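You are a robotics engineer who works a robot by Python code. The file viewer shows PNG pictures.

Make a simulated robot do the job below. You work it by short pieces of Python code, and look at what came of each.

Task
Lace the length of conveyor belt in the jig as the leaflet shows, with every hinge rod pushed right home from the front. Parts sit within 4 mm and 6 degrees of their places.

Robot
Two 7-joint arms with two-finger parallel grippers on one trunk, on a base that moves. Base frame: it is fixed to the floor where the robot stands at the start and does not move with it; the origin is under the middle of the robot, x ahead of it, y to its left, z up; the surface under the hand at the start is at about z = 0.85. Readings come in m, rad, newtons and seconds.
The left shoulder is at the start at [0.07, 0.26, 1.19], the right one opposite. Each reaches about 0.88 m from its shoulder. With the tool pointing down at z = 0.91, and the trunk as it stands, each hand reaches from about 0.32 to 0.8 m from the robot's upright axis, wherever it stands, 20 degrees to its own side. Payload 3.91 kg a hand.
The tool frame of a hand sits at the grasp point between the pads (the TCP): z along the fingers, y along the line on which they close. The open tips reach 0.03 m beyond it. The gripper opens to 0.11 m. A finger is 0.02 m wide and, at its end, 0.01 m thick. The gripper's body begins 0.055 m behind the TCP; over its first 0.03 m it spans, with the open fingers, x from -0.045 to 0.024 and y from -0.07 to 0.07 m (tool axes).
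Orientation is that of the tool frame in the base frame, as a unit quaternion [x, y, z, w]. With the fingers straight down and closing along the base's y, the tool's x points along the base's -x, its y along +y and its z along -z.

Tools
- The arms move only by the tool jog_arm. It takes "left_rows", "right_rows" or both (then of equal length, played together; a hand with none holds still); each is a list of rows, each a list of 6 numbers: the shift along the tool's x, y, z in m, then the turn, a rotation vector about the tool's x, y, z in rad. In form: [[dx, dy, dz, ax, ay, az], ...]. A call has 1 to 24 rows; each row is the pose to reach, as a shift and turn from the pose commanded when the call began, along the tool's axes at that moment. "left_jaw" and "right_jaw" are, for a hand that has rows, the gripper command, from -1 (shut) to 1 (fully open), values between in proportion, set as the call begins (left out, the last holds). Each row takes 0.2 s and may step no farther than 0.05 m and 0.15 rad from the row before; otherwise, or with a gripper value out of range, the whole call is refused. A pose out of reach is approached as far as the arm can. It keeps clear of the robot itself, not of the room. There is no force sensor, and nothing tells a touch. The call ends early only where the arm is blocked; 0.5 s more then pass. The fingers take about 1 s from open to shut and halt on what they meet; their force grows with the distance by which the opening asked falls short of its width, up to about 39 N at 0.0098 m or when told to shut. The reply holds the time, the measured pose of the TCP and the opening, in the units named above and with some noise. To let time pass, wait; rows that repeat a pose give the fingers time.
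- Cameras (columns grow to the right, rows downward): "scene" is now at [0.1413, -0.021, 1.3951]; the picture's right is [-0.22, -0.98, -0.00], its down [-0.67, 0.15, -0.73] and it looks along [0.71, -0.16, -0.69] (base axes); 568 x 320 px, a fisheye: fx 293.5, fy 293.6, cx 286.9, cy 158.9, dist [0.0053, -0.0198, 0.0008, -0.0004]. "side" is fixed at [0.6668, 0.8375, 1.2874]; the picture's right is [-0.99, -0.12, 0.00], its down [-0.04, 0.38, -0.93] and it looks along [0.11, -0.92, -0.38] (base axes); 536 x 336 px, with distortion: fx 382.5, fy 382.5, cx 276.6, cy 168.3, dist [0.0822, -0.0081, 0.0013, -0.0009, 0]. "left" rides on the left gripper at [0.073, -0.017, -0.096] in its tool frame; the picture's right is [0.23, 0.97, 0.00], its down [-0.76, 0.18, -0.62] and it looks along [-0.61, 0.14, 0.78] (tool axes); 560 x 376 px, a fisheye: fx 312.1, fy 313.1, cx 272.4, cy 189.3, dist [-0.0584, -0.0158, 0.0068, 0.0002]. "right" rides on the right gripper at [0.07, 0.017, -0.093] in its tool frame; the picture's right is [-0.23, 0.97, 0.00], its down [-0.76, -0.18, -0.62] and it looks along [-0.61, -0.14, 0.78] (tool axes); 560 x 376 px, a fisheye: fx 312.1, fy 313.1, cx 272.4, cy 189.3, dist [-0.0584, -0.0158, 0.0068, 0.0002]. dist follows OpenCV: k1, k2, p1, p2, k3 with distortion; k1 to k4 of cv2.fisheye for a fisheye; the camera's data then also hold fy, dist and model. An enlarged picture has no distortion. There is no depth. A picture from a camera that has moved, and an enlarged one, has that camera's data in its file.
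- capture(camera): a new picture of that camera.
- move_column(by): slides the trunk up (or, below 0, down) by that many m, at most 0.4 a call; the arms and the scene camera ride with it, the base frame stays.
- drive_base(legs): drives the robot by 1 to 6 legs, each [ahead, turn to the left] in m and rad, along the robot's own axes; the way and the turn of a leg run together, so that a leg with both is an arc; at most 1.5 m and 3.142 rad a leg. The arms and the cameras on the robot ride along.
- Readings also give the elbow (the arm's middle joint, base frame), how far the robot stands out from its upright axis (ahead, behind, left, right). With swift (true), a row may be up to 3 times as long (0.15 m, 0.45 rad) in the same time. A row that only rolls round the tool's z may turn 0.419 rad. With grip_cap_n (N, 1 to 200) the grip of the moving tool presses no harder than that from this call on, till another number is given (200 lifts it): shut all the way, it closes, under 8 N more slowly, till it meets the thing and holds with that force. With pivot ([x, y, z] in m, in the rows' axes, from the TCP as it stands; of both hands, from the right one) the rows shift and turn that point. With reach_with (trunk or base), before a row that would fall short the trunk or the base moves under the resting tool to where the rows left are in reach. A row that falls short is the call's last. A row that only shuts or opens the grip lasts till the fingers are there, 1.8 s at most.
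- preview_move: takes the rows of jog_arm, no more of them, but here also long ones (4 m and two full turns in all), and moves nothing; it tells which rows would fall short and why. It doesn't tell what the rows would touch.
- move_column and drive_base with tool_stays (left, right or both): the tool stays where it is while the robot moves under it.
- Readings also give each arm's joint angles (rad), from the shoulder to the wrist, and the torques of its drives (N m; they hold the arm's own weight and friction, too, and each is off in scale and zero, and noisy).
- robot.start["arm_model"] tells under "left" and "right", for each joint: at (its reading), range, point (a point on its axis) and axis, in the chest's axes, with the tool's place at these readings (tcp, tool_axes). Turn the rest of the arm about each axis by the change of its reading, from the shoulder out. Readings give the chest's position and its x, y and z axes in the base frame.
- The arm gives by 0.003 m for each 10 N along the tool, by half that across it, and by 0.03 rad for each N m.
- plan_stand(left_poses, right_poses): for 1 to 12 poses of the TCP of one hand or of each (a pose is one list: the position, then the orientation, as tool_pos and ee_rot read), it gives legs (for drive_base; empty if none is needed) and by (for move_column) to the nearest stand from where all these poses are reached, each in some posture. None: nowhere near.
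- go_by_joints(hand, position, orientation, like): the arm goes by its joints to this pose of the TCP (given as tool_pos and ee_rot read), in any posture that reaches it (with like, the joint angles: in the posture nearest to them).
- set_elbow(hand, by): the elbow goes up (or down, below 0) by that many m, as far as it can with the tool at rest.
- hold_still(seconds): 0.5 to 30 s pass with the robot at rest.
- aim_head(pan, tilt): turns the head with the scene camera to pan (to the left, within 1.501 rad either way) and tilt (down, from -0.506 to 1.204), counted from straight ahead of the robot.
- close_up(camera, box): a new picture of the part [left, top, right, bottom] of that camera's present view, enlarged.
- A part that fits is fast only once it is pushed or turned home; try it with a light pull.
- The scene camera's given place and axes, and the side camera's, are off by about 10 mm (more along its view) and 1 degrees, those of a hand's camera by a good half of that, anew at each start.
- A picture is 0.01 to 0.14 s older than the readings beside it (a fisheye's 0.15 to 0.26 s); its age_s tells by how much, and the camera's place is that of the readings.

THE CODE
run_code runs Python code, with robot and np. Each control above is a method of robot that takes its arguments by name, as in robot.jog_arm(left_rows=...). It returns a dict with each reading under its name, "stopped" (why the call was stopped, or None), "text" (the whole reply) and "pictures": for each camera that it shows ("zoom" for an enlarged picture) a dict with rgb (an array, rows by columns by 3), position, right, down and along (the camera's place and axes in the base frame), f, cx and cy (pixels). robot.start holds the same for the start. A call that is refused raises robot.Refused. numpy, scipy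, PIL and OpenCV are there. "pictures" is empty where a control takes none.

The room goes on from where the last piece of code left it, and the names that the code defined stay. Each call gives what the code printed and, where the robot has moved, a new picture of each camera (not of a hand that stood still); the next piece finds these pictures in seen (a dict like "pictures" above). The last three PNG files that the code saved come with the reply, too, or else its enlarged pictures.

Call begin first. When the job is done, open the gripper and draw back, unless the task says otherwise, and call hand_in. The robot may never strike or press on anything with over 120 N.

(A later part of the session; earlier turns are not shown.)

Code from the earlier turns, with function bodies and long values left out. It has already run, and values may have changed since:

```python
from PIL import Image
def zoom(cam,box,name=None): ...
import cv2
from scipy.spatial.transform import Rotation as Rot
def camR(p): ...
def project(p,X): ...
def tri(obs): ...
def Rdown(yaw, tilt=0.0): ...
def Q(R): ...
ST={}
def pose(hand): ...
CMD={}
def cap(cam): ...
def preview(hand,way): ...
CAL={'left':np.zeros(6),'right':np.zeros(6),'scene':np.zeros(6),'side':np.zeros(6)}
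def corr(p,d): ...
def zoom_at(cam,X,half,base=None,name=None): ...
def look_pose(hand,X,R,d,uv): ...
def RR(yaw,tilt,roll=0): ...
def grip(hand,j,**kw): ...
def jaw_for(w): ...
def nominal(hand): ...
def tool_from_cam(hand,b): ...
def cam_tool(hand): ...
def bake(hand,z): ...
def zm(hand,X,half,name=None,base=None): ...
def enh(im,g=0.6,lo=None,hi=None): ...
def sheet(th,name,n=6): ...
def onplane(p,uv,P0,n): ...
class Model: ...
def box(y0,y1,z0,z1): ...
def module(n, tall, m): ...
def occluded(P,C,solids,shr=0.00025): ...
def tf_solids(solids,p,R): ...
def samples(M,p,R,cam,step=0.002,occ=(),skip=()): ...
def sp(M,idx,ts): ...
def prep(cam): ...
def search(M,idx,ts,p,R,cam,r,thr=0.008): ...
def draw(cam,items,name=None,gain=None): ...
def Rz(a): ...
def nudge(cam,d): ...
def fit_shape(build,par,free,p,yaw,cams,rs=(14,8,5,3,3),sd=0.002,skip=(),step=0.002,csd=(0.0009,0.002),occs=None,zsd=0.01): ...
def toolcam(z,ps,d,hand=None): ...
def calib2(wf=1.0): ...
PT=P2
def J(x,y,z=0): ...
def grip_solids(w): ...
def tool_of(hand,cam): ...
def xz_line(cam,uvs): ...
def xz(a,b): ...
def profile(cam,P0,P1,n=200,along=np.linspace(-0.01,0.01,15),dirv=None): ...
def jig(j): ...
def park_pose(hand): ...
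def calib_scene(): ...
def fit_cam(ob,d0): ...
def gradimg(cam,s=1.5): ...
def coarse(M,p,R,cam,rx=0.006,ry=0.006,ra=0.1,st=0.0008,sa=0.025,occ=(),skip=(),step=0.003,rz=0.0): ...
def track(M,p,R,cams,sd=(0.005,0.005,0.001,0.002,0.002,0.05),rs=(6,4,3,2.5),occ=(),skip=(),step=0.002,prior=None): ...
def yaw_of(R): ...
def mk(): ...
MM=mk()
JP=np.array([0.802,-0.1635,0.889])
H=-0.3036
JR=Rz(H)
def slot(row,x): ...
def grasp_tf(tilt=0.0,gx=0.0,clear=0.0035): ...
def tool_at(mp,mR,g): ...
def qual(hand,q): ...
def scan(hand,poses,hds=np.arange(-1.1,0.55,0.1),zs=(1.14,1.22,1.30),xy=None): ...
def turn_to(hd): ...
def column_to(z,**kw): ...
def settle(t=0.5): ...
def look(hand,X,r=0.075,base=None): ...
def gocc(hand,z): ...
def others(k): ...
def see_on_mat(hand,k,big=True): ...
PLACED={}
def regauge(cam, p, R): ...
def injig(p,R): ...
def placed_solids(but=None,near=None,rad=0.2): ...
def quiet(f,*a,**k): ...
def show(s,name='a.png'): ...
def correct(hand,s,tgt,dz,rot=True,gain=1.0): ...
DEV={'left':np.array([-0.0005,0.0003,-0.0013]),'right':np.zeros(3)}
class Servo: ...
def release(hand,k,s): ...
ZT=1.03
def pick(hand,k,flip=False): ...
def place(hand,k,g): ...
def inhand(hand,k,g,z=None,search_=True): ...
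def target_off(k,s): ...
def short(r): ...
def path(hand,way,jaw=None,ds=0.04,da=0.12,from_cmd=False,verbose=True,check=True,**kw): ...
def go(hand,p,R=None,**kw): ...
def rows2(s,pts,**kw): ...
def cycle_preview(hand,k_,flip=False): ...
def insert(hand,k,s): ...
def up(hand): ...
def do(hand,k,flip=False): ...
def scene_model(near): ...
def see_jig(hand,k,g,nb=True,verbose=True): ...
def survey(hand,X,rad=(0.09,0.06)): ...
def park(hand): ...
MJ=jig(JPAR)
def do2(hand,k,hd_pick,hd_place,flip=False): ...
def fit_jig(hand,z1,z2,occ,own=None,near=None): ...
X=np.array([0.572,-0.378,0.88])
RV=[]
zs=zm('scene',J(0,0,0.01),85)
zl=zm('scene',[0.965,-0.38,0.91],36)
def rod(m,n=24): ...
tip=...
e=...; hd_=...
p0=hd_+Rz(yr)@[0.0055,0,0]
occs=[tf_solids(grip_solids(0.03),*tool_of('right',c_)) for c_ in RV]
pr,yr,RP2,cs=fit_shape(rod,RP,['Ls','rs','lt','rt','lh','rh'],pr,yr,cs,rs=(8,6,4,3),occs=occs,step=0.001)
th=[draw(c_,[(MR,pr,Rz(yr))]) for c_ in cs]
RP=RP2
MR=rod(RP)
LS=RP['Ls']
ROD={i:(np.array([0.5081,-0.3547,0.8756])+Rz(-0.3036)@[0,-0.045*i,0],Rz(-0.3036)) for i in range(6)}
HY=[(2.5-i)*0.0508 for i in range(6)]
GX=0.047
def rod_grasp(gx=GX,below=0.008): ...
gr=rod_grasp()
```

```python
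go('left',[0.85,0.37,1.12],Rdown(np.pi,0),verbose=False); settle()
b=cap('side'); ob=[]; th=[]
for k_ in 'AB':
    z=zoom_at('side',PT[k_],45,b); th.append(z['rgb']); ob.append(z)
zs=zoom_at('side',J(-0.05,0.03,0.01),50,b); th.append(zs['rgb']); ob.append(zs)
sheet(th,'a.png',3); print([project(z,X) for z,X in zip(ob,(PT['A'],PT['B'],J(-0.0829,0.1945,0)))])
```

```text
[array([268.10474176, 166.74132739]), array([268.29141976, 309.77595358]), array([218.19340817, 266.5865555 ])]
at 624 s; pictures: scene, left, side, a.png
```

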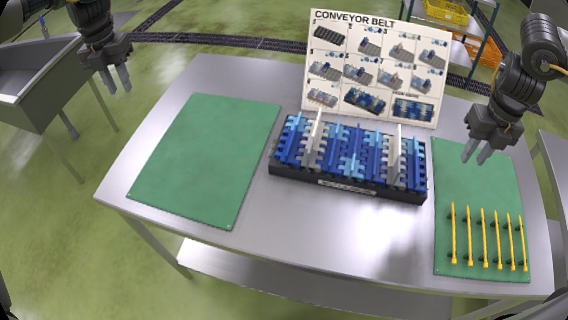

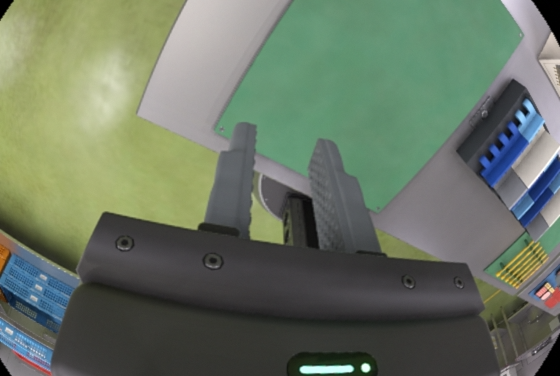

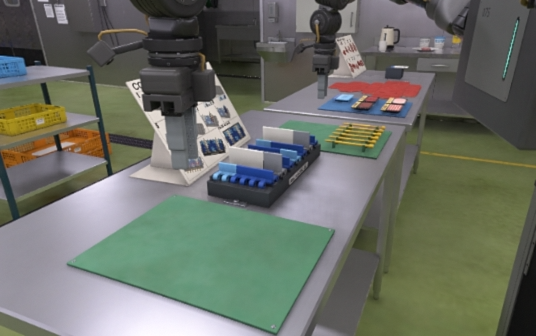

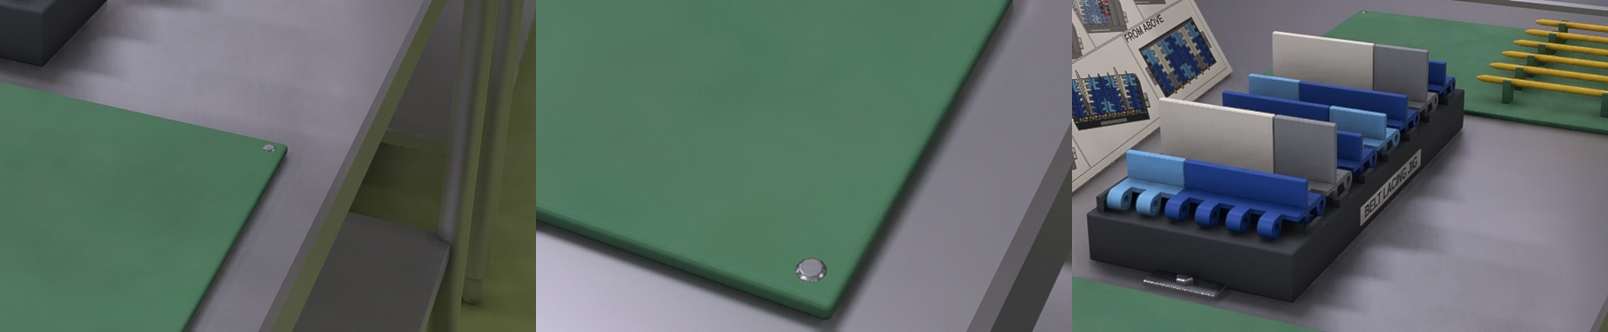

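```python
obs=[(PT['A'],ob[0],np.array((268.5,147.5))),(PT['B'],ob[1],np.array((811-536,269.5))),(PT['E'],ob[2],np.array((1365-1072,12))),(J(-0.0829,0.1945,-0.039),ob[2],np.array((1293-1072,301))),(J(0.0897,0.1945,-0.039),ob[2],np.array((1089-1072,261))),(J(-0.0829,-0.1945,-0.039),ob[2],np.array((1463-1072,128)))]
CAL['side']=fit_cam(obs,np.zeros(6))
def full_model():
    M=Model(); parts=[(MJ,np.zeros(3),np.eye(3))]+[(MM[kk[0]],JR.T@(p-JP),JR.T@R) for kk,(p,R) in PLACED.items()]
    M.E=np.concatenate([m.E@R.T+p for m,p,R in parts]); M.N1=np.concatenate([m.N1@R.T for m,p,R in parts]); M.N2=np.concatenate([m.N2@R.T for m,p,R in parts])
    M.kind=np.concatenate([m.kind for m,p,R in parts]); M.tag=np.concatenate([m.tag for m,p,R in parts]); M.solids=sum([tf_solids(m.solids,p,R) for m,p,R in parts],[])
    return M
for kk,(p,R) in PLACED.items():
    a,r=injig(p,R); PLACED[kk]=(J(a[0],a[1],0.0082),JR@Rz(r[2]*0.5)); print(kk,(a*1e3).round(1),end='; ')
FM=full_model(); b=cap('side')
zz=[zm('side',J(0.0,0.12,0.015),45,base=b),zm('side',J(-0.07,0.0,0.015),45,base=b)]
p,R,info=track(FM,JP,JR,zz,sd=(0.003,0.003,0.003,0.004,0.004,0.004),step=0.003,rs=(4,3,2.5,2)); print(p-JP,Rot.from_matrix(R@JR.T).as_rotvec(),info)
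c2=regauge(zz[0],p,R); raw=b; Rn=camR(raw); U,_,Vt=np.linalg.svd(Rn); Rn=U@Vt
CAL['side']=np.r_[Rn.T@(c2['position']-raw['position']),Rot.from_matrix(Rn.T@camR(c2)).as_rotvec()]; print(CAL['side'])
z=zm('side',J(-0.07,0.0,0.015),45,base=b)
Image.fromarray(cv2.resize(draw(z,[(FM,JP,JR)]),None,fx=2,fy=2,interpolation=cv2.INTER_CUBIC)).save('a.png')
```

```text
[ 0.0349 -0.0791 -0.0126 -0.0966 -0.0625 -0.0757] [13.74 23.85 59.78 12.61 34.55 46.26]
D1 [-24.8 152.4   8.4]; L1 [ 51.7 152.4   8.4]; G1 [-50.6 101.5   8.4]; W1 [ 26.1 101.9   8.4]; D3 [-26.   51.5   8.4]; L2 [50.9 50.9  8.4]; L3 [-52.3   0.4   8.4]; D4 [24.2  0.3  8.4]; D2 [-25.7 -50.5   8.4]; L5 [ 49.9 -50.7   8.4]; G2 [ -51.4 -101.2    8.4]; W2 [  25.  -101.4    8.4]; D5 [ -25.7 -152.4    8.4]; L4 [  51.3 -152.1    8.4]; [-2.79056856e-05  1.11553171e-03  5.27133477e-04] [-0.00033106  0.00149979  0.00235162] {'n': 2819, 'inl': 0.51, 'med': 0.99, 'sd': array([0.00041729, 0.00094381, 0.0004835 , 0.00100692, 0.0014948 ,
       0.00100121])}
[ 0.03336044 -0.07911124 -0.01139878 -0.09670112 -0.06106062 -0.07326903]
at 624 s; pictures: a.png
```

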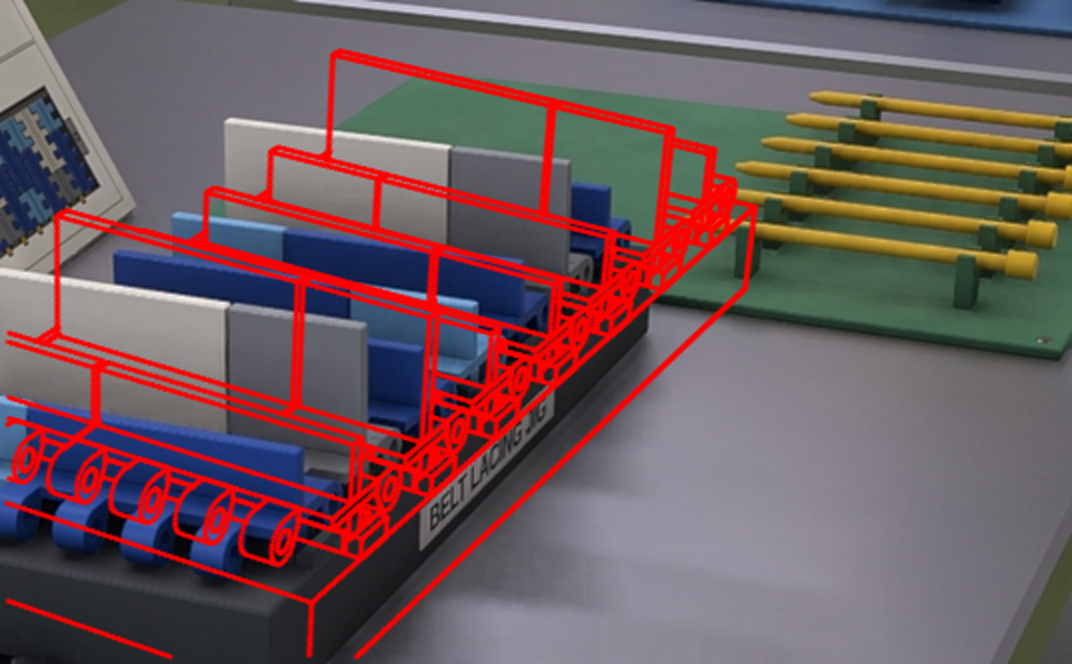

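```python
obs[2]=(PT['F'],obs[2][1],obs[2][2])
CAL['side']=fit_cam(obs,np.zeros(6))
b=cap('side')
zz=[zm('side',J(0.0,0.12,0.015),45,base=b),zm('side',J(-0.07,0.0,0.015),45,base=b)]
p,R,info=track(FM,JP,JR,zz,sd=(0.003,0.003,0.003,0.004,0.004,0.004),step=0.003,rs=(4,3,2.5,2)); print(p-JP,Rot.from_matrix(R@JR.T).as_rotvec(),info)
c2=regauge(zz[0],p,R); raw=b; Rn=camR(raw); U,_,Vt=np.linalg.svd(Rn); Rn=U@Vt
CAL['side']=np.r_[Rn.T@(c2['position']-raw['position']),Rot.from_matrix(Rn.T@camR(c2)).as_rotvec()]; print(CAL['side'])
z=zm('side',J(-0.07,0.0,0.015),45,base=b)
def upcam(z,f=2):
    q={k_:v for k_,v in z.items() if k_!='_g'}; q['rgb']=cv2.resize(z['rgb'],None,fx=f,fy=f,interpolation=cv2.INTER_CUBIC); q['f']=z['f']*f; q['cx']=z['cx']*f+(f-1)/2; q['cy']=z['cy']*f+(f-1)/2
    if 'fy' in q: q['fy']=z['fy']*f
    return q
draw(upcam(z),[(FM,JP,JR)]+[(MR,*ROD[i],(0,0,255)) for i in range(6)],'a.png')
```

```text
[ 0.0031  0.0044 -0.0055 -0.0051 -0.0039  0.0087] [0.5  0.42 0.72 1.01 0.87 1.2 ]
[ 0.00016264 -0.0015218  -0.00038898] [-0.00158136 -0.00430936  0.0007517 ] {'n': 4774, 'inl': 0.82, 'med': 0.39, 'sd': array([0.00021872, 0.0005254 , 0.00021522, 0.00047437, 0.00077192,
       0.00051047])}
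[ 0.00065751  0.00229882 -0.00715946 -0.00716311 -0.00167355  0.00520951]
at 624 s; pictures: a.png
```

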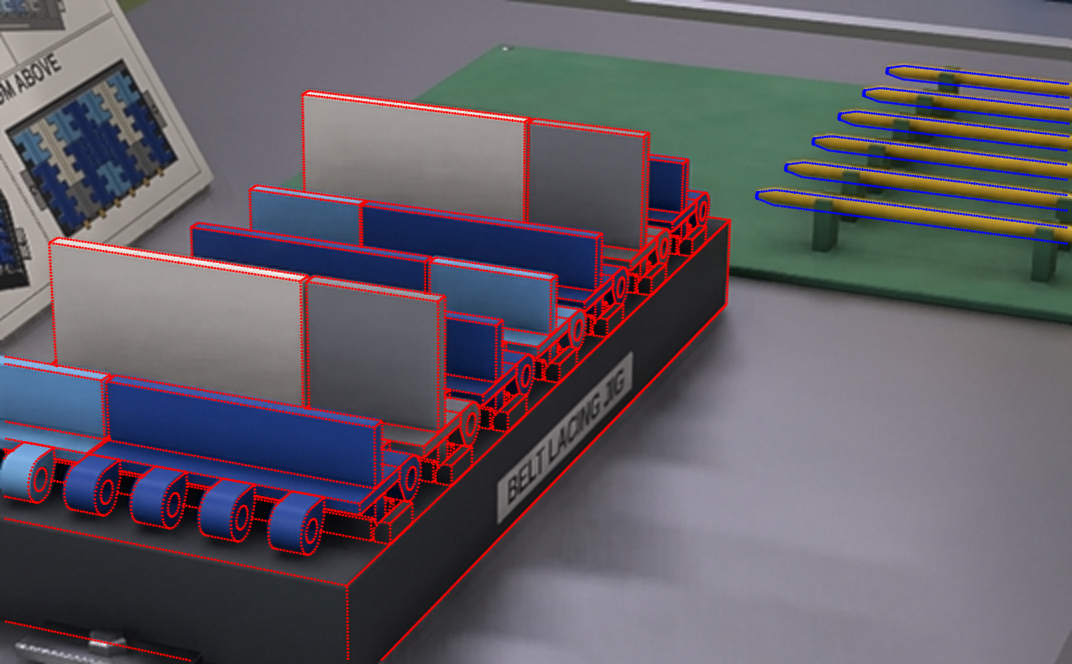

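```python
ZR=0.99
def pick_rod(i,gx=GX):
    hand='right'; gr=rod_grasp(gx); tp,tR=tool_at(*ROD[i],gr); p0,R0=pose(hand)
    way=([(np.r_[p0[:2],ZR],R0)] if p0[2]<ZR-0.005 else [])+[(np.r_[tp[:2],ZR],tR),(tp+[0,0,0.04],tR)]
    if not path(hand,way,jaw=jaw_for(0.026),verbose=False): return None
    for hv in (0.012,0):
        settle(); p,R=ROD[i]; z=look(hand,p+R@[0.06,0,0],0.085); occ=gocc(hand,z)
        p,R=coarse(MR,p,R,z,rx=0.005,ry=0.005,ra=0.02,sa=0.01,occ=occ,step=0.001)
        p,R,info=track(MR,p,R,[z],occ=occ,sd=(0.004,0.004,0.001,0.001,0.002,0.02),step=0.001); CMD[hand]=tool_of(hand,z)
        print('rod',i,((p-ROD[i][0])*1e3).round(1),round(yaw_of(R),4),info['n'],info['inl'])
        if info['inl']<0.6 or np.linalg.norm(p-ROD[i][0])>0.007: draw(z,[(MR,p,R,(255,0,0),occ)],'c.png'); return None
        p[2]=ROD[i][0][2]; tp,tR=tool_at(p,Rz(yaw_of(R)),gr); go(hand,tp+[0,0,hv],tR,from_cmd=True,ds=0.01,verbose=False)
    w=grip(hand,-1,grip_cap_n=20); settle(); print('width',ST['right_grip_width'])
    if not 0.004<ST['right_grip_width']<0.009: return None
    go(hand,CMD[hand][0]+[0,0,0.03],from_cmd=True,ds=0.01,verbose=False); go(hand,np.r_[CMD[hand][0][:2],0.96],from_cmd=True,verbose=False)
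    return gr
def fused_cam(hand,z):
    # hand-camera picture with its pose averaged with the tool reading
    tp,tR=tool_of(hand,z); p2,R2=pose(hand); dv=DEV[hand]
    R=tR@Rot.from_rotvec(0.5*Rot.from_matrix(tR.T@R2).as_rotvec()).as_matrix(); p=(tp+p2)/2-dv
    return set_tool(hand,z,p,R)
def set_tool(hand,z,p,R):
    cp,cR=cam_tool(hand); q=dict(z); q['position']=p+R@cp; q['right'],q['down'],q['along']=(R@cR).T; return q
SIDEB=cap('side')
def see_rod(i,g,usejig=False,name='a.png'):
    hand='right'; settle(); zr_=bake(hand,zoom(hand,[130,0,400,240])); prep(zr_); zh=fused_cam(hand,zr_); jtxt=''
    tp,tR=tool_of(hand,zh); R=tR@g[1].T; p=tp-R@g[0]; own=gocc(hand,zh)+tf_solids(MR.solids,p,R)
    if usejig:
        zw=bake(hand,zoom(hand,[40,0,520,200])); prep(zw); zw=set_tool(hand,zw,tp,tR); best=None
        for d in ([0,0,0],[0.0015,0,0],[-0.0015,0,0],[0,0.0015,0],[0,-0.0015,0]):
            pj,Rj,inf=track(FM,JP+JR@d,JR,[zh,zw],sd=(0.0015,0.0015,0.001,0.002,0.002,0.003),occ=own,step=0.003,rs=(5,4,3,2.5),prior=(JP,JR))
            if best is None or inf['n']*inf['inl']>best[2]['n']*best[2]['inl']: best=(pj,Rj,inf)
            if inf['inl']>0.8: break
        pj,Rj,inf=best; jtxt='jig %s %d %.2f'%(((pj+Rj@(JR.T@(tp-JP))-tp)*1e3).round(1),inf['n'],inf['inl'])
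        if inf['n']>150 and inf['inl']>0.65:
            zh=regauge(zh,pj,Rj); tp,tR=tool_of(hand,zh); R=tR@g[1].T; p=tp-R@g[0]
        else: jtxt+=' (unused)'
    tipx=(JR.T@(p+R@[LS,0,0]-JP))[0]; hx=tipx-LS
    mid=J((min(tipx,-0.076)+hx)/2,HY[i],0.008); half=max(32,(min(tipx,-0.076)-hx+0.05)/2*382/np.linalg.norm(mid-SIDEB['position']))
    zs=zm('side',mid,half,base=SIDEB); occ=gocc(hand,zh)+tf_solids(FM.solids,JP,JR); pp,RR0=p.copy(),R.copy()
    p,R=coarse(MR,p,R,zs,rx=0.005,ry=0.0,rz=0.004,ra=0.0,occ=occ,step=0.001)
    p,R,info=track(MR,p,R,[zh,zs],occ=occ,sd=(0.004,0.002,0.003,0.001,0.03,0.02),step=0.001,rs=(8,6,4,3,2.5),prior=(pp,RR0))
    g2=(R.T@(tp-p),R.T@tR); CMD[hand]=(tp,tR)
    sh=JR.T@(p-JP); ax=JR.T@R[:,0]; tip=sh+ax*LS; off=np.array([0,HY[i],0.0082]); mouth=sh+ax*(-0.076-sh[0])/ax[0]
    print('rod',i,'tip x %.1f'%(tip[0]*1e3),'at mouth',((mouth-off)[1:]*1e3).round(2),'at grip',((sh+ax*g2[0][0]-off)[1:]*1e3).round(2),'dir',ax[1:].round(4),'grip',(g2[0]*1e3).round(1),info['n'],info['inl'],jtxt)
    a=draw(zh,[(MR,p,R,(255,0,0),occ)]+([(FM,JP,JR,(0,255,0),own)] if usejig else [])); zs2=upcam(zs,560/336); b_=draw(zs2,[(MR,p,R,(255,0,0),occ)])
    Image.fromarray(np.hstack([a,b_[:560]])).save(name)
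    return dict(g=g2,p=p,R=R,tip=tip,ax=ax,mouth=mouth-off,sh=sh,info=info,zs=zs,zh=zh,tool=(tp,tR))
g=pick_rod(0)
if g:
    tp,tR=tool_at(J(-0.076-0.015-LS,HY[0],0.0082),JR,g); print(pose('right')[0],tp)
    p0=CMD['right'][0]; back=J(-0.24,-0.2,0); 
    path('right',[(np.r_[p0[:2],0.99],tR),(np.r_[tp[:2],0.99],tR),(tp+[0,0,0.02],tR),(tp,tR)],verbose=False)
    s=see_rod(0,g)
```

```text
rod 0 [ 0.5  0.2 -0.6] -0.3018 348 0.98
rod 0 [0.7 0.2 0.5] -0.3015 326 0.99
width 0.0056
[ 0.551  -0.3671  0.9593] [0.65353842 0.01609733 0.9192    ]
rod 0 tip x -89.1 at mouth [-1.17  0.65] at grip [-1.7  -0.74] dir [0.0045 0.0117] grip [45.9 -0.4 20.9] 485 0.97 
Traceback (most recent call last):
  File "code75", line 55, in <module>
    s=see_rod(0,g)
  File "code75", line 48, in see_rod
    Image.fromarray(np.hstack([a,b_[:560]])).save(name)
                    ~~~~~~~~~^^^^^^^^^^^^^^
ValueError: all the input array dimensions except for the concatenation axis must match exactly, but along dimension 0, the array at index 0 has size 560 and the array at index 1 has size 553
at 637 s; pictures: scene, right, side, 1390_zoom.png, 1400_zoom.png, 1401_zoom.png
```

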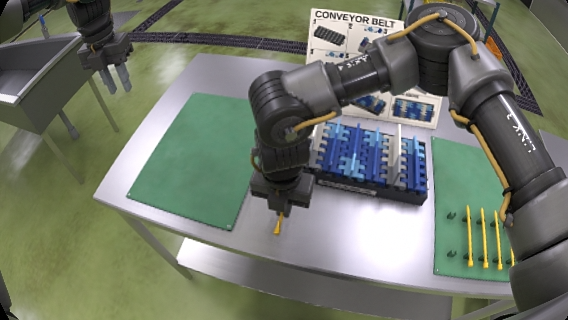

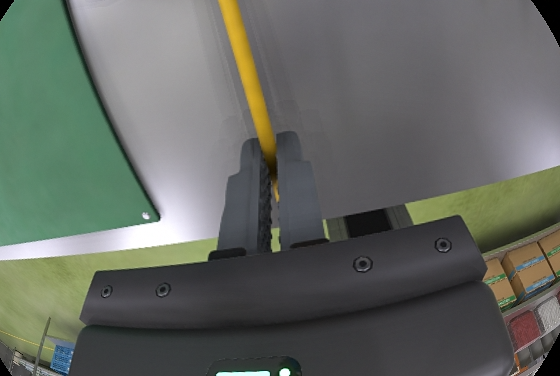

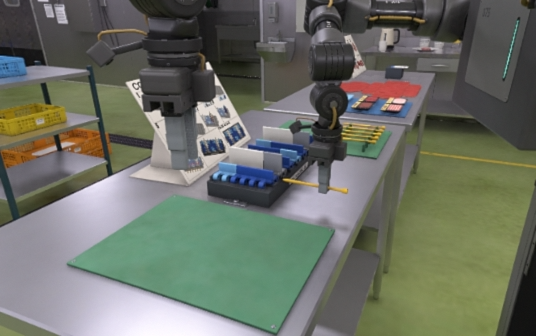

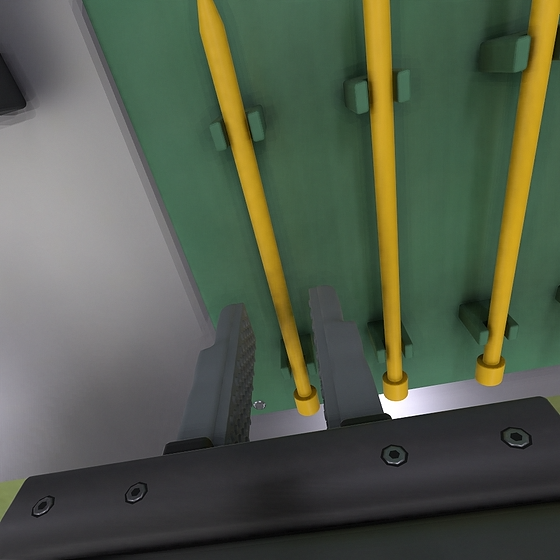

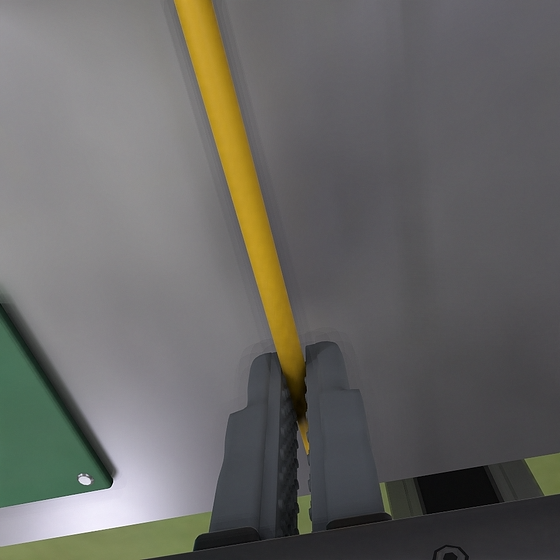

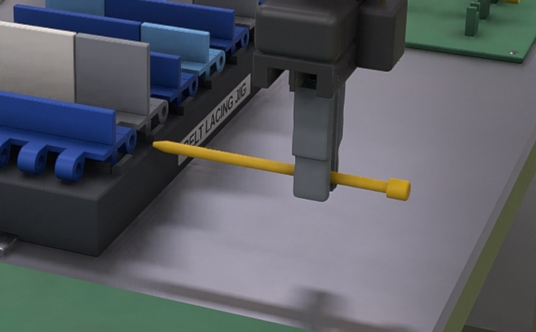

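```python
def side_by_side(ims,name,h=560):
    Image.fromarray(np.hstack([cv2.resize(im,(int(im.shape[1]*h/im.shape[0]),h),interpolation=cv2.INTER_CUBIC) if im.shape[0]!=h else im for im in ims])).save(name)
def see_rod(i,g,usejig=False,name='a.png'):
    hand='right'; settle(); zr_=bake(hand,zoom(hand,[130,0,400,240])); prep(zr_); zh=fused_cam(hand,zr_); jtxt=''
    tp,tR=tool_of(hand,zh); R=tR@g[1].T; p=tp-R@g[0]; own=gocc(hand,zh)+tf_solids(MR.solids,p,R)
    if usejig:
        zw=bake(hand,zoom(hand,[60,0,400,200])); prep(zw); zw=set_tool(hand,zw,tp,tR); best=None
        for d in ([0,0,0],[0.0015,0,0],[-0.0015,0,0],[0,0.0015,0],[0,-0.0015,0]):
            pj,Rj,inf=track(FM,JP+JR@d,JR,[zh,zw],sd=(0.0015,0.0015,0.001,0.002,0.002,0.003),occ=own,step=0.003,rs=(5,4,3,2.5),prior=(JP,JR))
            if best is None or inf['n']*inf['inl']>best[2]['n']*best[2]['inl']: best=(pj,Rj,inf)
            if inf['inl']>0.8: break
        pj,Rj,inf=best; jtxt='jig %s %d %.2f'%(((pj+Rj@(JR.T@(tp-JP))-tp)*1e3).round(1),inf['n'],inf['inl'])
        if inf['n']>150 and inf['inl']>0.65:
            zh=regauge(zh,pj,Rj); tp,tR=tool_of(hand,zh); R=tR@g[1].T; p=tp-R@g[0]
        else: jtxt+=' (unused)'
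    tipx=(JR.T@(p+R@[LS,0,0]-JP))[0]; hx=tipx-LS
    mid=J((min(tipx,-0.076)+hx)/2,HY[i],0.008); half=max(28,(min(tipx,-0.076)-hx+0.02)/2*382/np.linalg.norm(mid-SIDEB['position']))
    uv=project(corr(SIDEB,CAL['side']),mid); zs=bake('side',zoom('side',[uv[0]-half*1.3,uv[1]-half*0.8,uv[0]+half*1.3,uv[1]+half*0.8]))
    occ=gocc(hand,zh)+tf_solids(FM.solids,JP,JR); pp,RR0=p.copy(),R.copy()
    p,R=coarse(MR,p,R,zs,rx=0.005,ry=0.0,rz=0.004,ra=0.0,occ=occ,step=0.001)
    p,R,info=track(MR,p,R,[zh,zs],occ=occ,sd=(0.004,0.002,0.003,0.001,0.03,0.02),step=0.001,rs=(8,6,4,3,2.5),prior=(pp,RR0))
    g2=(R.T@(tp-p),R.T@tR); CMD[hand]=(tp,tR)
    sh=JR.T@(p-JP); ax=JR.T@R[:,0]; tip=sh+ax*LS; off=np.array([0,HY[i],0.0082]); mouth=sh+ax*(-0.076-sh[0])/ax[0]; atg=sh+ax*g2[0][0]
    print('rod',i,'tip x %.1f'%(tip[0]*1e3),'at mouth',((mouth-off)[1:]*1e3).round(2),'at grip',((atg-off)[1:]*1e3).round(2),'dir',ax[1:].round(4),'grip',(g2[0]*1e3).round(1),info['n'],info['inl'],jtxt)
    side_by_side([draw(zh,[(MR,p,R,(255,0,0),occ)]+([(FM,JP,JR,(0,255,0),own)] if usejig else [])),draw(upcam(zs,2),[(MR,p,R,(255,0,0),occ)])],name)
    return dict(g=g2,p=p,R=R,tip=tip,ax=ax,mouth=mouth-off,atg=atg-off,sh=sh,info=info,zs=zs,zh=zh,tool=(tp,tR))
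def rod_to(i,s,tipx,rot=True,gain=1.0,ds=0.01):
    tp,tR=s['tool']
    if rot:
        rv=np.cross(s['R'][:,0],JR[:,0]); Rr=Rot.from_rotvec(rv).as_matrix()
    else: Rr=np.eye(3)
    tipw=s['p']+s['R'][:,0]*LS; e=JR.T@(J(tipx,HY[i],0.0082)-tipw); e[1:]*=gain
    go('right',tipw+JR@e+Rr@(tp-tipw),Rr@tR,from_cmd=True,ds=ds,verbose=False)
s=see_rod(0,g)
rod_to(0,s,-0.083); s=see_rod(0,s['g'])
rod_to(0,s,-0.080,rot=False,gain=0.6); s=see_rod(0,s['g'],True)
```

```text
rod 0 tip x -89.1 at mouth [-1.21  0.64] at grip [-1.72 -0.63] dir [0.0043 0.0107] grip [45.9 -0.5 20.9] 486 0.96 
rod 0 tip x -83.3 at mouth [1.42 2.19] at grip [1.01 1.97] dir [0.0037 0.0019] grip [46.1 -0.3 19.8] 483 0.92 
rod 0 tip x -80.9 at mouth [1.6 0.9] at grip [1.76 0.97] dir [-0.0015 -0.0006] grip [46.5 -0.1 17.4] 480 0.84 jig [-1.4 -1.2  2.1] 326 0.72
at 640 s; pictures: scene, right, side, a.png
```

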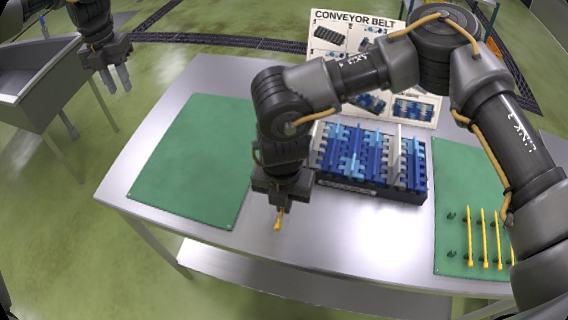

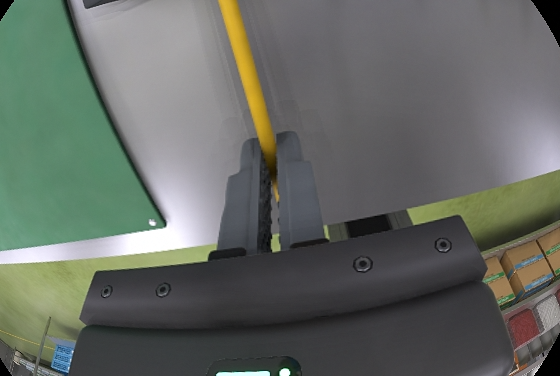

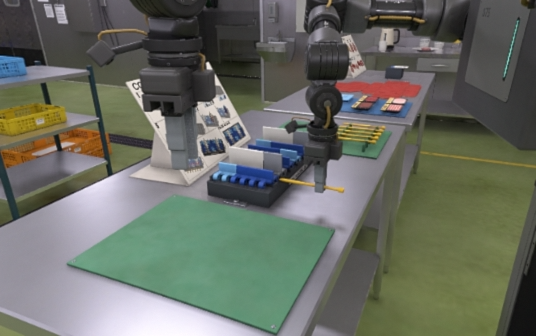

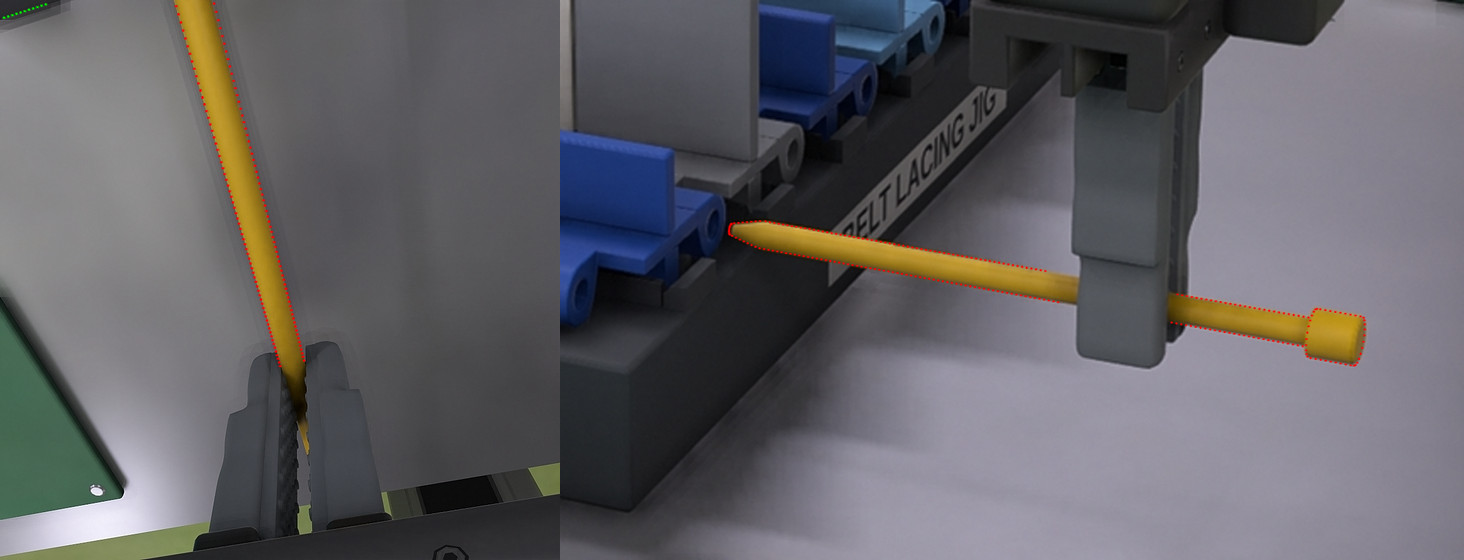

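```python
class RodServo(Servo):
    def __init__(s,i,m):
        s.hand='right'; s.i=i; s.c=s.meas(m); s.R=m['tool'][1]; s.obs=[np.zeros(3)]
    def meas(s,m): return np.r_[m['tip'][0],m['mouth'][1:]]
s=see_rod(0,s['g']); sv=RodServo(0,s)
def centre(i,sv,s,x=-0.080):
    for n in range(4):
        sv.to([x,0,0]); s=see_rod(i,s['g']); sv.seen(sv.meas(s))
        if np.abs(s['mouth'][1:]).max()<0.0008 and np.abs((sv.c+sv.bias())[1:]).max()<0.0005: break
    return s
s=centre(0,sv,s)
if np.abs(s['mouth'][1:]).max()<0.0013:
    sv.to([-0.061,0,0],ds=0.003); s=see_rod(0,s['g'],name='b.png'); print(ST['right_joint torques'])
```

```text
rod 0 tip x -80.6 at mouth [0.99 0.66] at grip [0.57 0.47] dir [0.0038 0.0017] grip [45.3 -0.4 20. ] 483 0.94 
rod 0 tip x -79.9 at mouth [-0.6   0.03] at grip [-1.06 -0.2 ] dir [0.0042 0.0021] grip [46.  -0.4 20.2] 483 0.94 
rod 0 tip x -59.5 at mouth [-0.6   0.75] at grip [-1.23  0.55] dir [0.007  0.0023] grip [46.1 -0.2 19.3] 435 0.99 
[21.61, 0.53, 6.44, 0.5, -0.32, -0.02, -0.05]
at 643 s; pictures: scene, right, side, a.png, b.png
```

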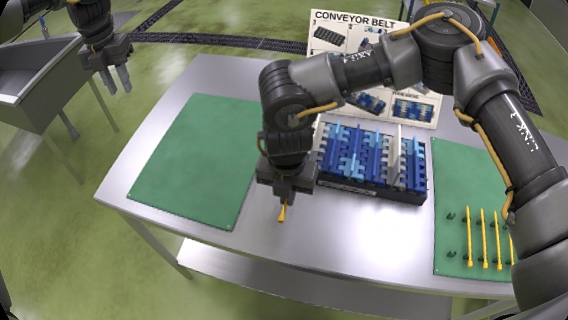

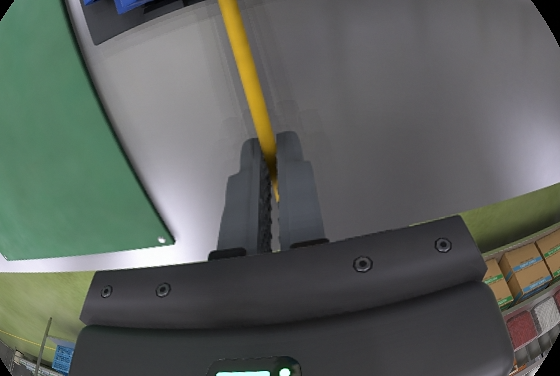

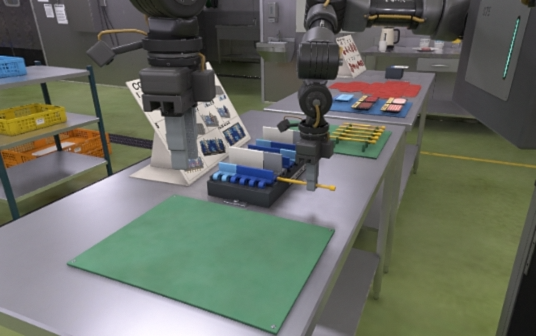

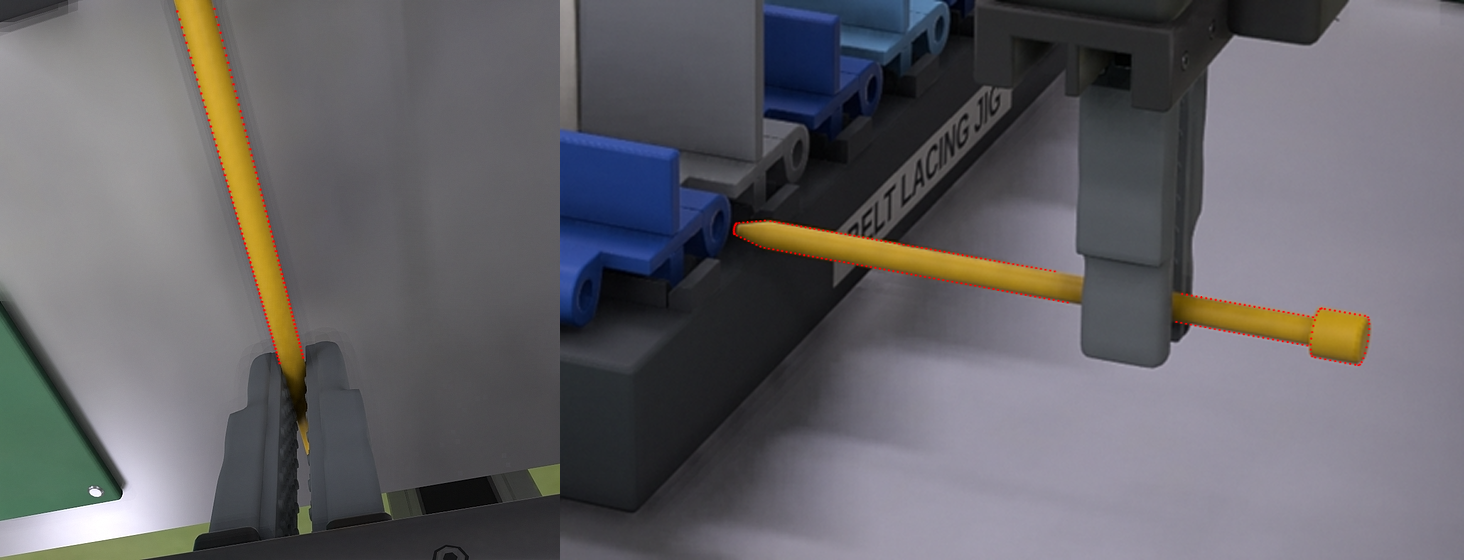

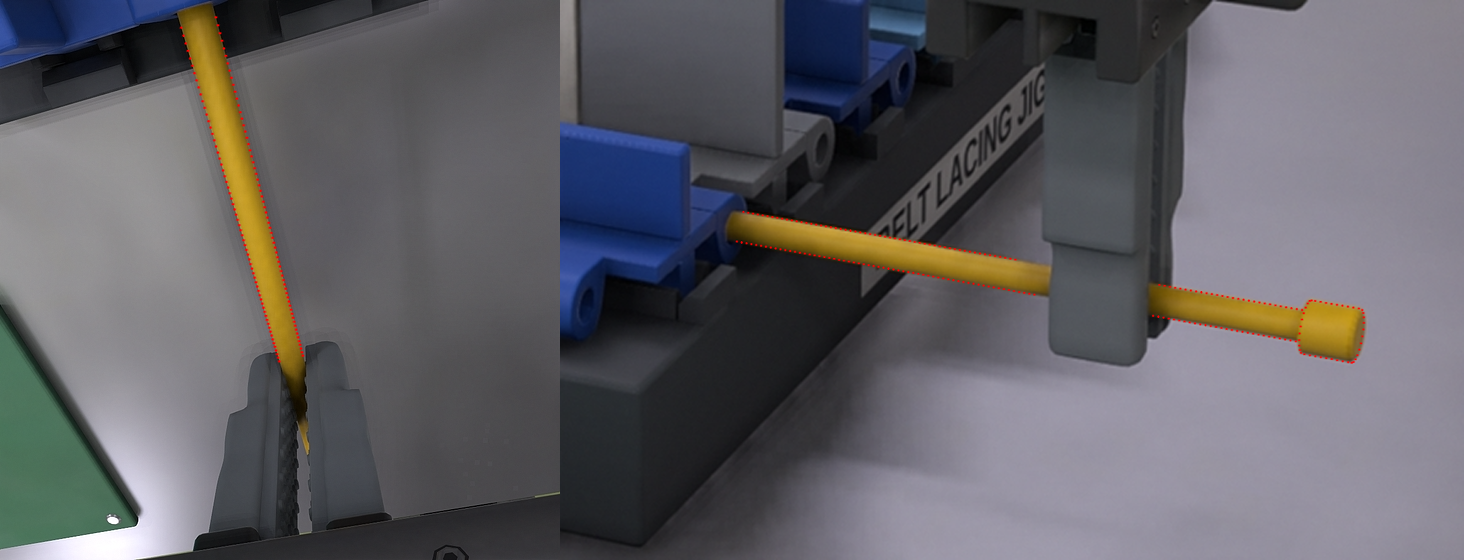

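```python
def feed(i,sv,s,xs):
    for x in xs:
        gx0=s['g'][0][0]
        sv.to([x,0,0],ds=0.004); s=see_rod(i,s['g'],usejig=x>-0.045)
        if s['tip'][0]<x-0.004 or s['info']['inl']<0.6 or s['mouth'][2]>0.0025: print('check!'); return s,False
        sv.seen(np.r_[s['tip'][0],s['atg'][1:]])
    return s,True
sv.seen(np.r_[s['tip'][0],s['atg'][1:]])
s,ok=feed(0,sv,s,(-0.039,-0.017,0.005)); print(ok)
```

```text
rod 0 tip x -39.7 at mouth [-0.46 -0.22] at grip [-0.69 -0.5 ] dir [0.0033 0.0041] grip [45.8 -0.2 19.2] 351 0.97 jig [0.4 0.2 0.6] 735 0.71
rod 0 tip x -17.9 at mouth [-0.92 -0.36] at grip [-1.19 -0.68] dir [0.0058 0.0068] grip [45.7 -0.3 19.6] 259 0.94 jig [ 1.1 -0.5  0.5] 1237 0.69
rod 0 tip x 5.1 at mouth [-0.53 -0.48] at grip [-0.55 -0.63] dir [0.0009 0.0059] grip [45.4 -0.3 19.7] 166 0.95 jig [0.7 0.6 0.1] 1612 0.71
True
at 650 s; pictures: scene, right, side, a.png
```

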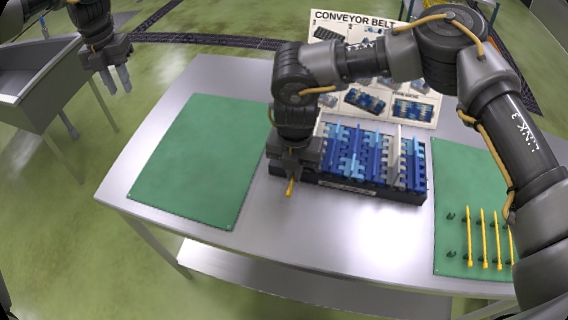

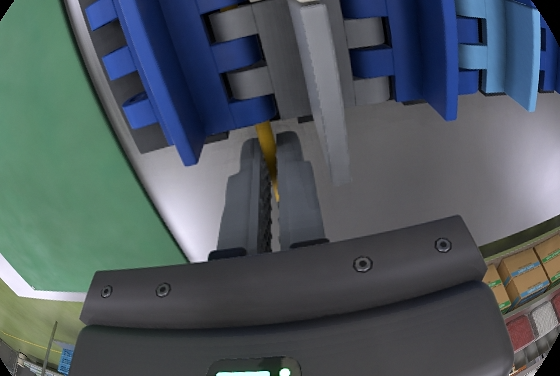

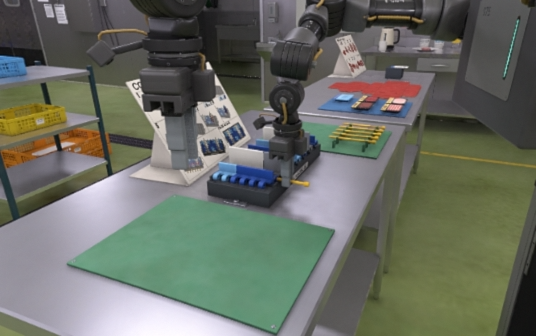

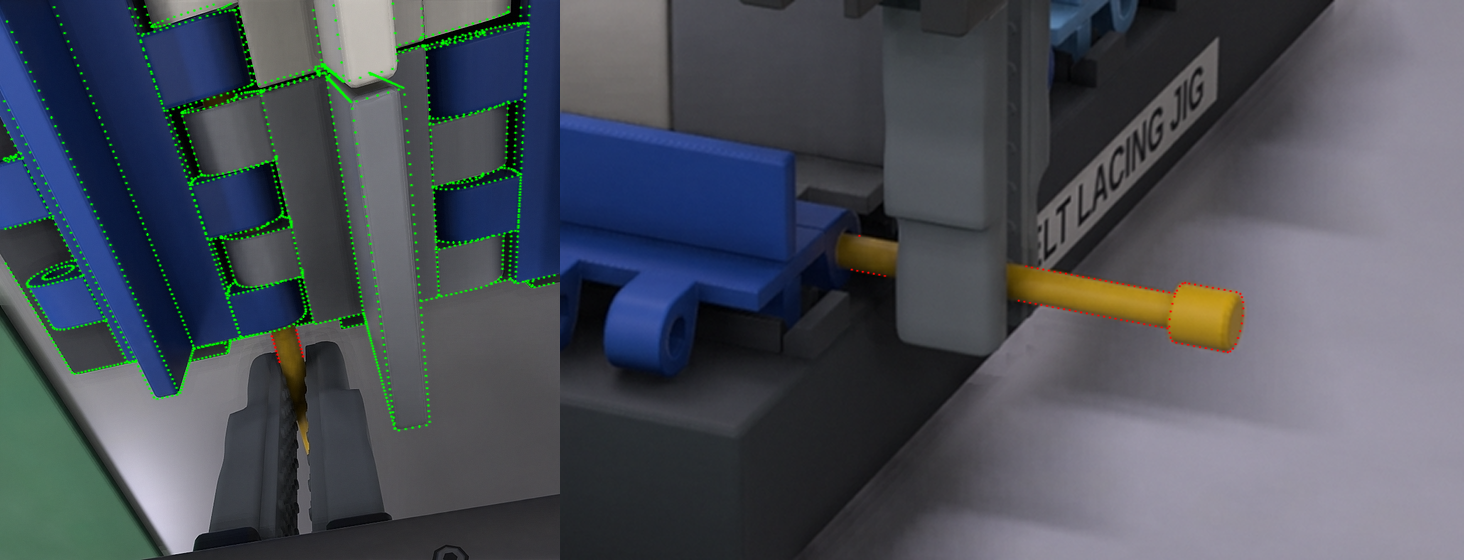

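```python
RODX={}
def see_push(i,shx,name='a.png',rx=0.005):
    hand='right'; settle(); zr_=bake(hand,zoom(hand,[170,0,390,200])); prep(zr_); zh=fused_cam(hand,zr_); tp,tR=tool_of(hand,zh); own=gocc(hand,zh); jtxt=''
    if (JR.T@(tp-JP))[0]>-0.15:
        zw=bake(hand,zoom(hand,[60,0,460,220])); prep(zw); zw=set_tool(hand,zw,tp,tR); best=None
        for d in ([0,0,0],[0.0015,0,0],[-0.0015,0,0],[0,0.0015,0],[0,-0.0015,0]):
            pj,Rj,inf=track(FM,JP+JR@d,JR,[zh,zw],sd=(0.0015,0.0015,0.001,0.002,0.002,0.003),occ=own,step=0.003,rs=(5,4,3,2.5),prior=(JP,JR))
            if best is None or inf['n']*inf['inl']>best[2]['n']*best[2]['inl']: best=(pj,Rj,inf)
            if inf['inl']>0.68: break
        pj,Rj,inf=best; jtxt='jig %s %d %.2f'%(((pj+Rj@(JR.T@(tp-JP))-tp)*1e3).round(1),inf['n'],inf['inl'])
        if inf['n']>500 and inf['inl']>0.55: zh=regauge(zh,pj,Rj); tp,tR=tool_of(hand,zh)
    mid=J((shx-0.076)/2-0.005,HY[i],0.008); half=max(24,(-0.076-shx+0.05)/2*382/np.linalg.norm(mid-SIDEB['position']))
    uv=project(corr(SIDEB,CAL['side']),mid); zs=bake('side',zoom('side',[uv[0]-half*1.3,uv[1]-half*0.8,uv[0]+half*1.3,uv[1]+half*0.8]))
    occ=gocc(hand,zh)+tf_solids(FM.solids,JP,JR); p0=J(shx,HY[i],0.008)
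    p,R=coarse(MR,p0,JR,zh,rx=rx,ry=0.001,ra=0.0,st=0.0005,occ=occ,step=0.001)
    p,R,info=track(MR,p,R,[zh,zs],occ=occ,sd=(0.004,0.001,0.001,0.001,0.01,0.01),step=0.001,rs=(6,4,3,2.5),prior=(p0,JR))
    sh=JR.T@(p-JP); t=JR.T@(tp-JP); CMD[hand]=(tp,tR); RODX[i]=sh[0]
    print('rod',i,'shoulder',((sh-[0,HY[i],0.0082])*1e3).round(2),'tool',((t-[0,HY[i],0.0082])*1e3).round(2),'head-finger gap %.1f'%((sh[0]-0.011-t[0]-0.01)*1e3),info['n'],info['inl'],jtxt)
    side_by_side([draw(zh,[(MR,p,R,(255,0,0),occ)]),draw(upcam(zs,2),[(MR,p,R,(255,0,0),occ)])],name)
    return dict(sh=sh,t=t,tool=(tp,tR),zh=zh,zs=zs,info=info)
PZ=0.0245
def start_push(i,s):
    shx=s['sh'][0]; tp,tR=s['tool']; grip('right',jaw_for(0.028)); CMD['right']=(tp,tR)
    go('right',J(shx-0.011-0.010-0.012,HY[i],0.0082+PZ),Rdown(H+np.pi,0),from_cmd=True,ds=0.012,verbose=False)
    grip('right',-1,grip_cap_n=30); m=see_push(i,shx)
    sv=Servo('right',m['t'],m['tool'][1]); return sv,m
def push_to(i,sv,m,shx,ds=0.004,name='a.png',expect=None):
    sv.to([shx-0.021,HY[i],0.0082+PZ],ds=ds); m=see_push(i,shx if expect is None else expect,name)
    return m
sv,m=start_push(0,s)
m=push_to(0,sv,m,-0.118); sv.seen(m['t'])
m=push_to(0,sv,m,-0.086,name='b.png'); sv.seen(m['t']); print(ST['right_joint torques'])
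```

```text
rod 0 shoulder [-1.4579e+02 -3.0000e-02 -1.5800e+00] tool [-177.75    2.43   23.42] head-finger gap 11.0 365 0.79 
rod 0 shoulder [-118.59   -1.47   -0.39] tool [-140.15   -2.83   25.27] head-finger gap 0.6 240 0.84 jig [0.7 0.4 0.2] 1015 0.70
rod 0 shoulder [-84.8    0.43  -0.32] tool [-1.0656e+02  6.0000e-02  2.4830e+01] head-finger gap 0.8 95 0.95 jig [ 0.4 -0.1  0.4] 1571 0.69
[22.92, 0.98, 5.94, -0.19, -0.18, -0.08, -0.11]
at 659 s; pictures: scene, right, side, a.png, b.png
```

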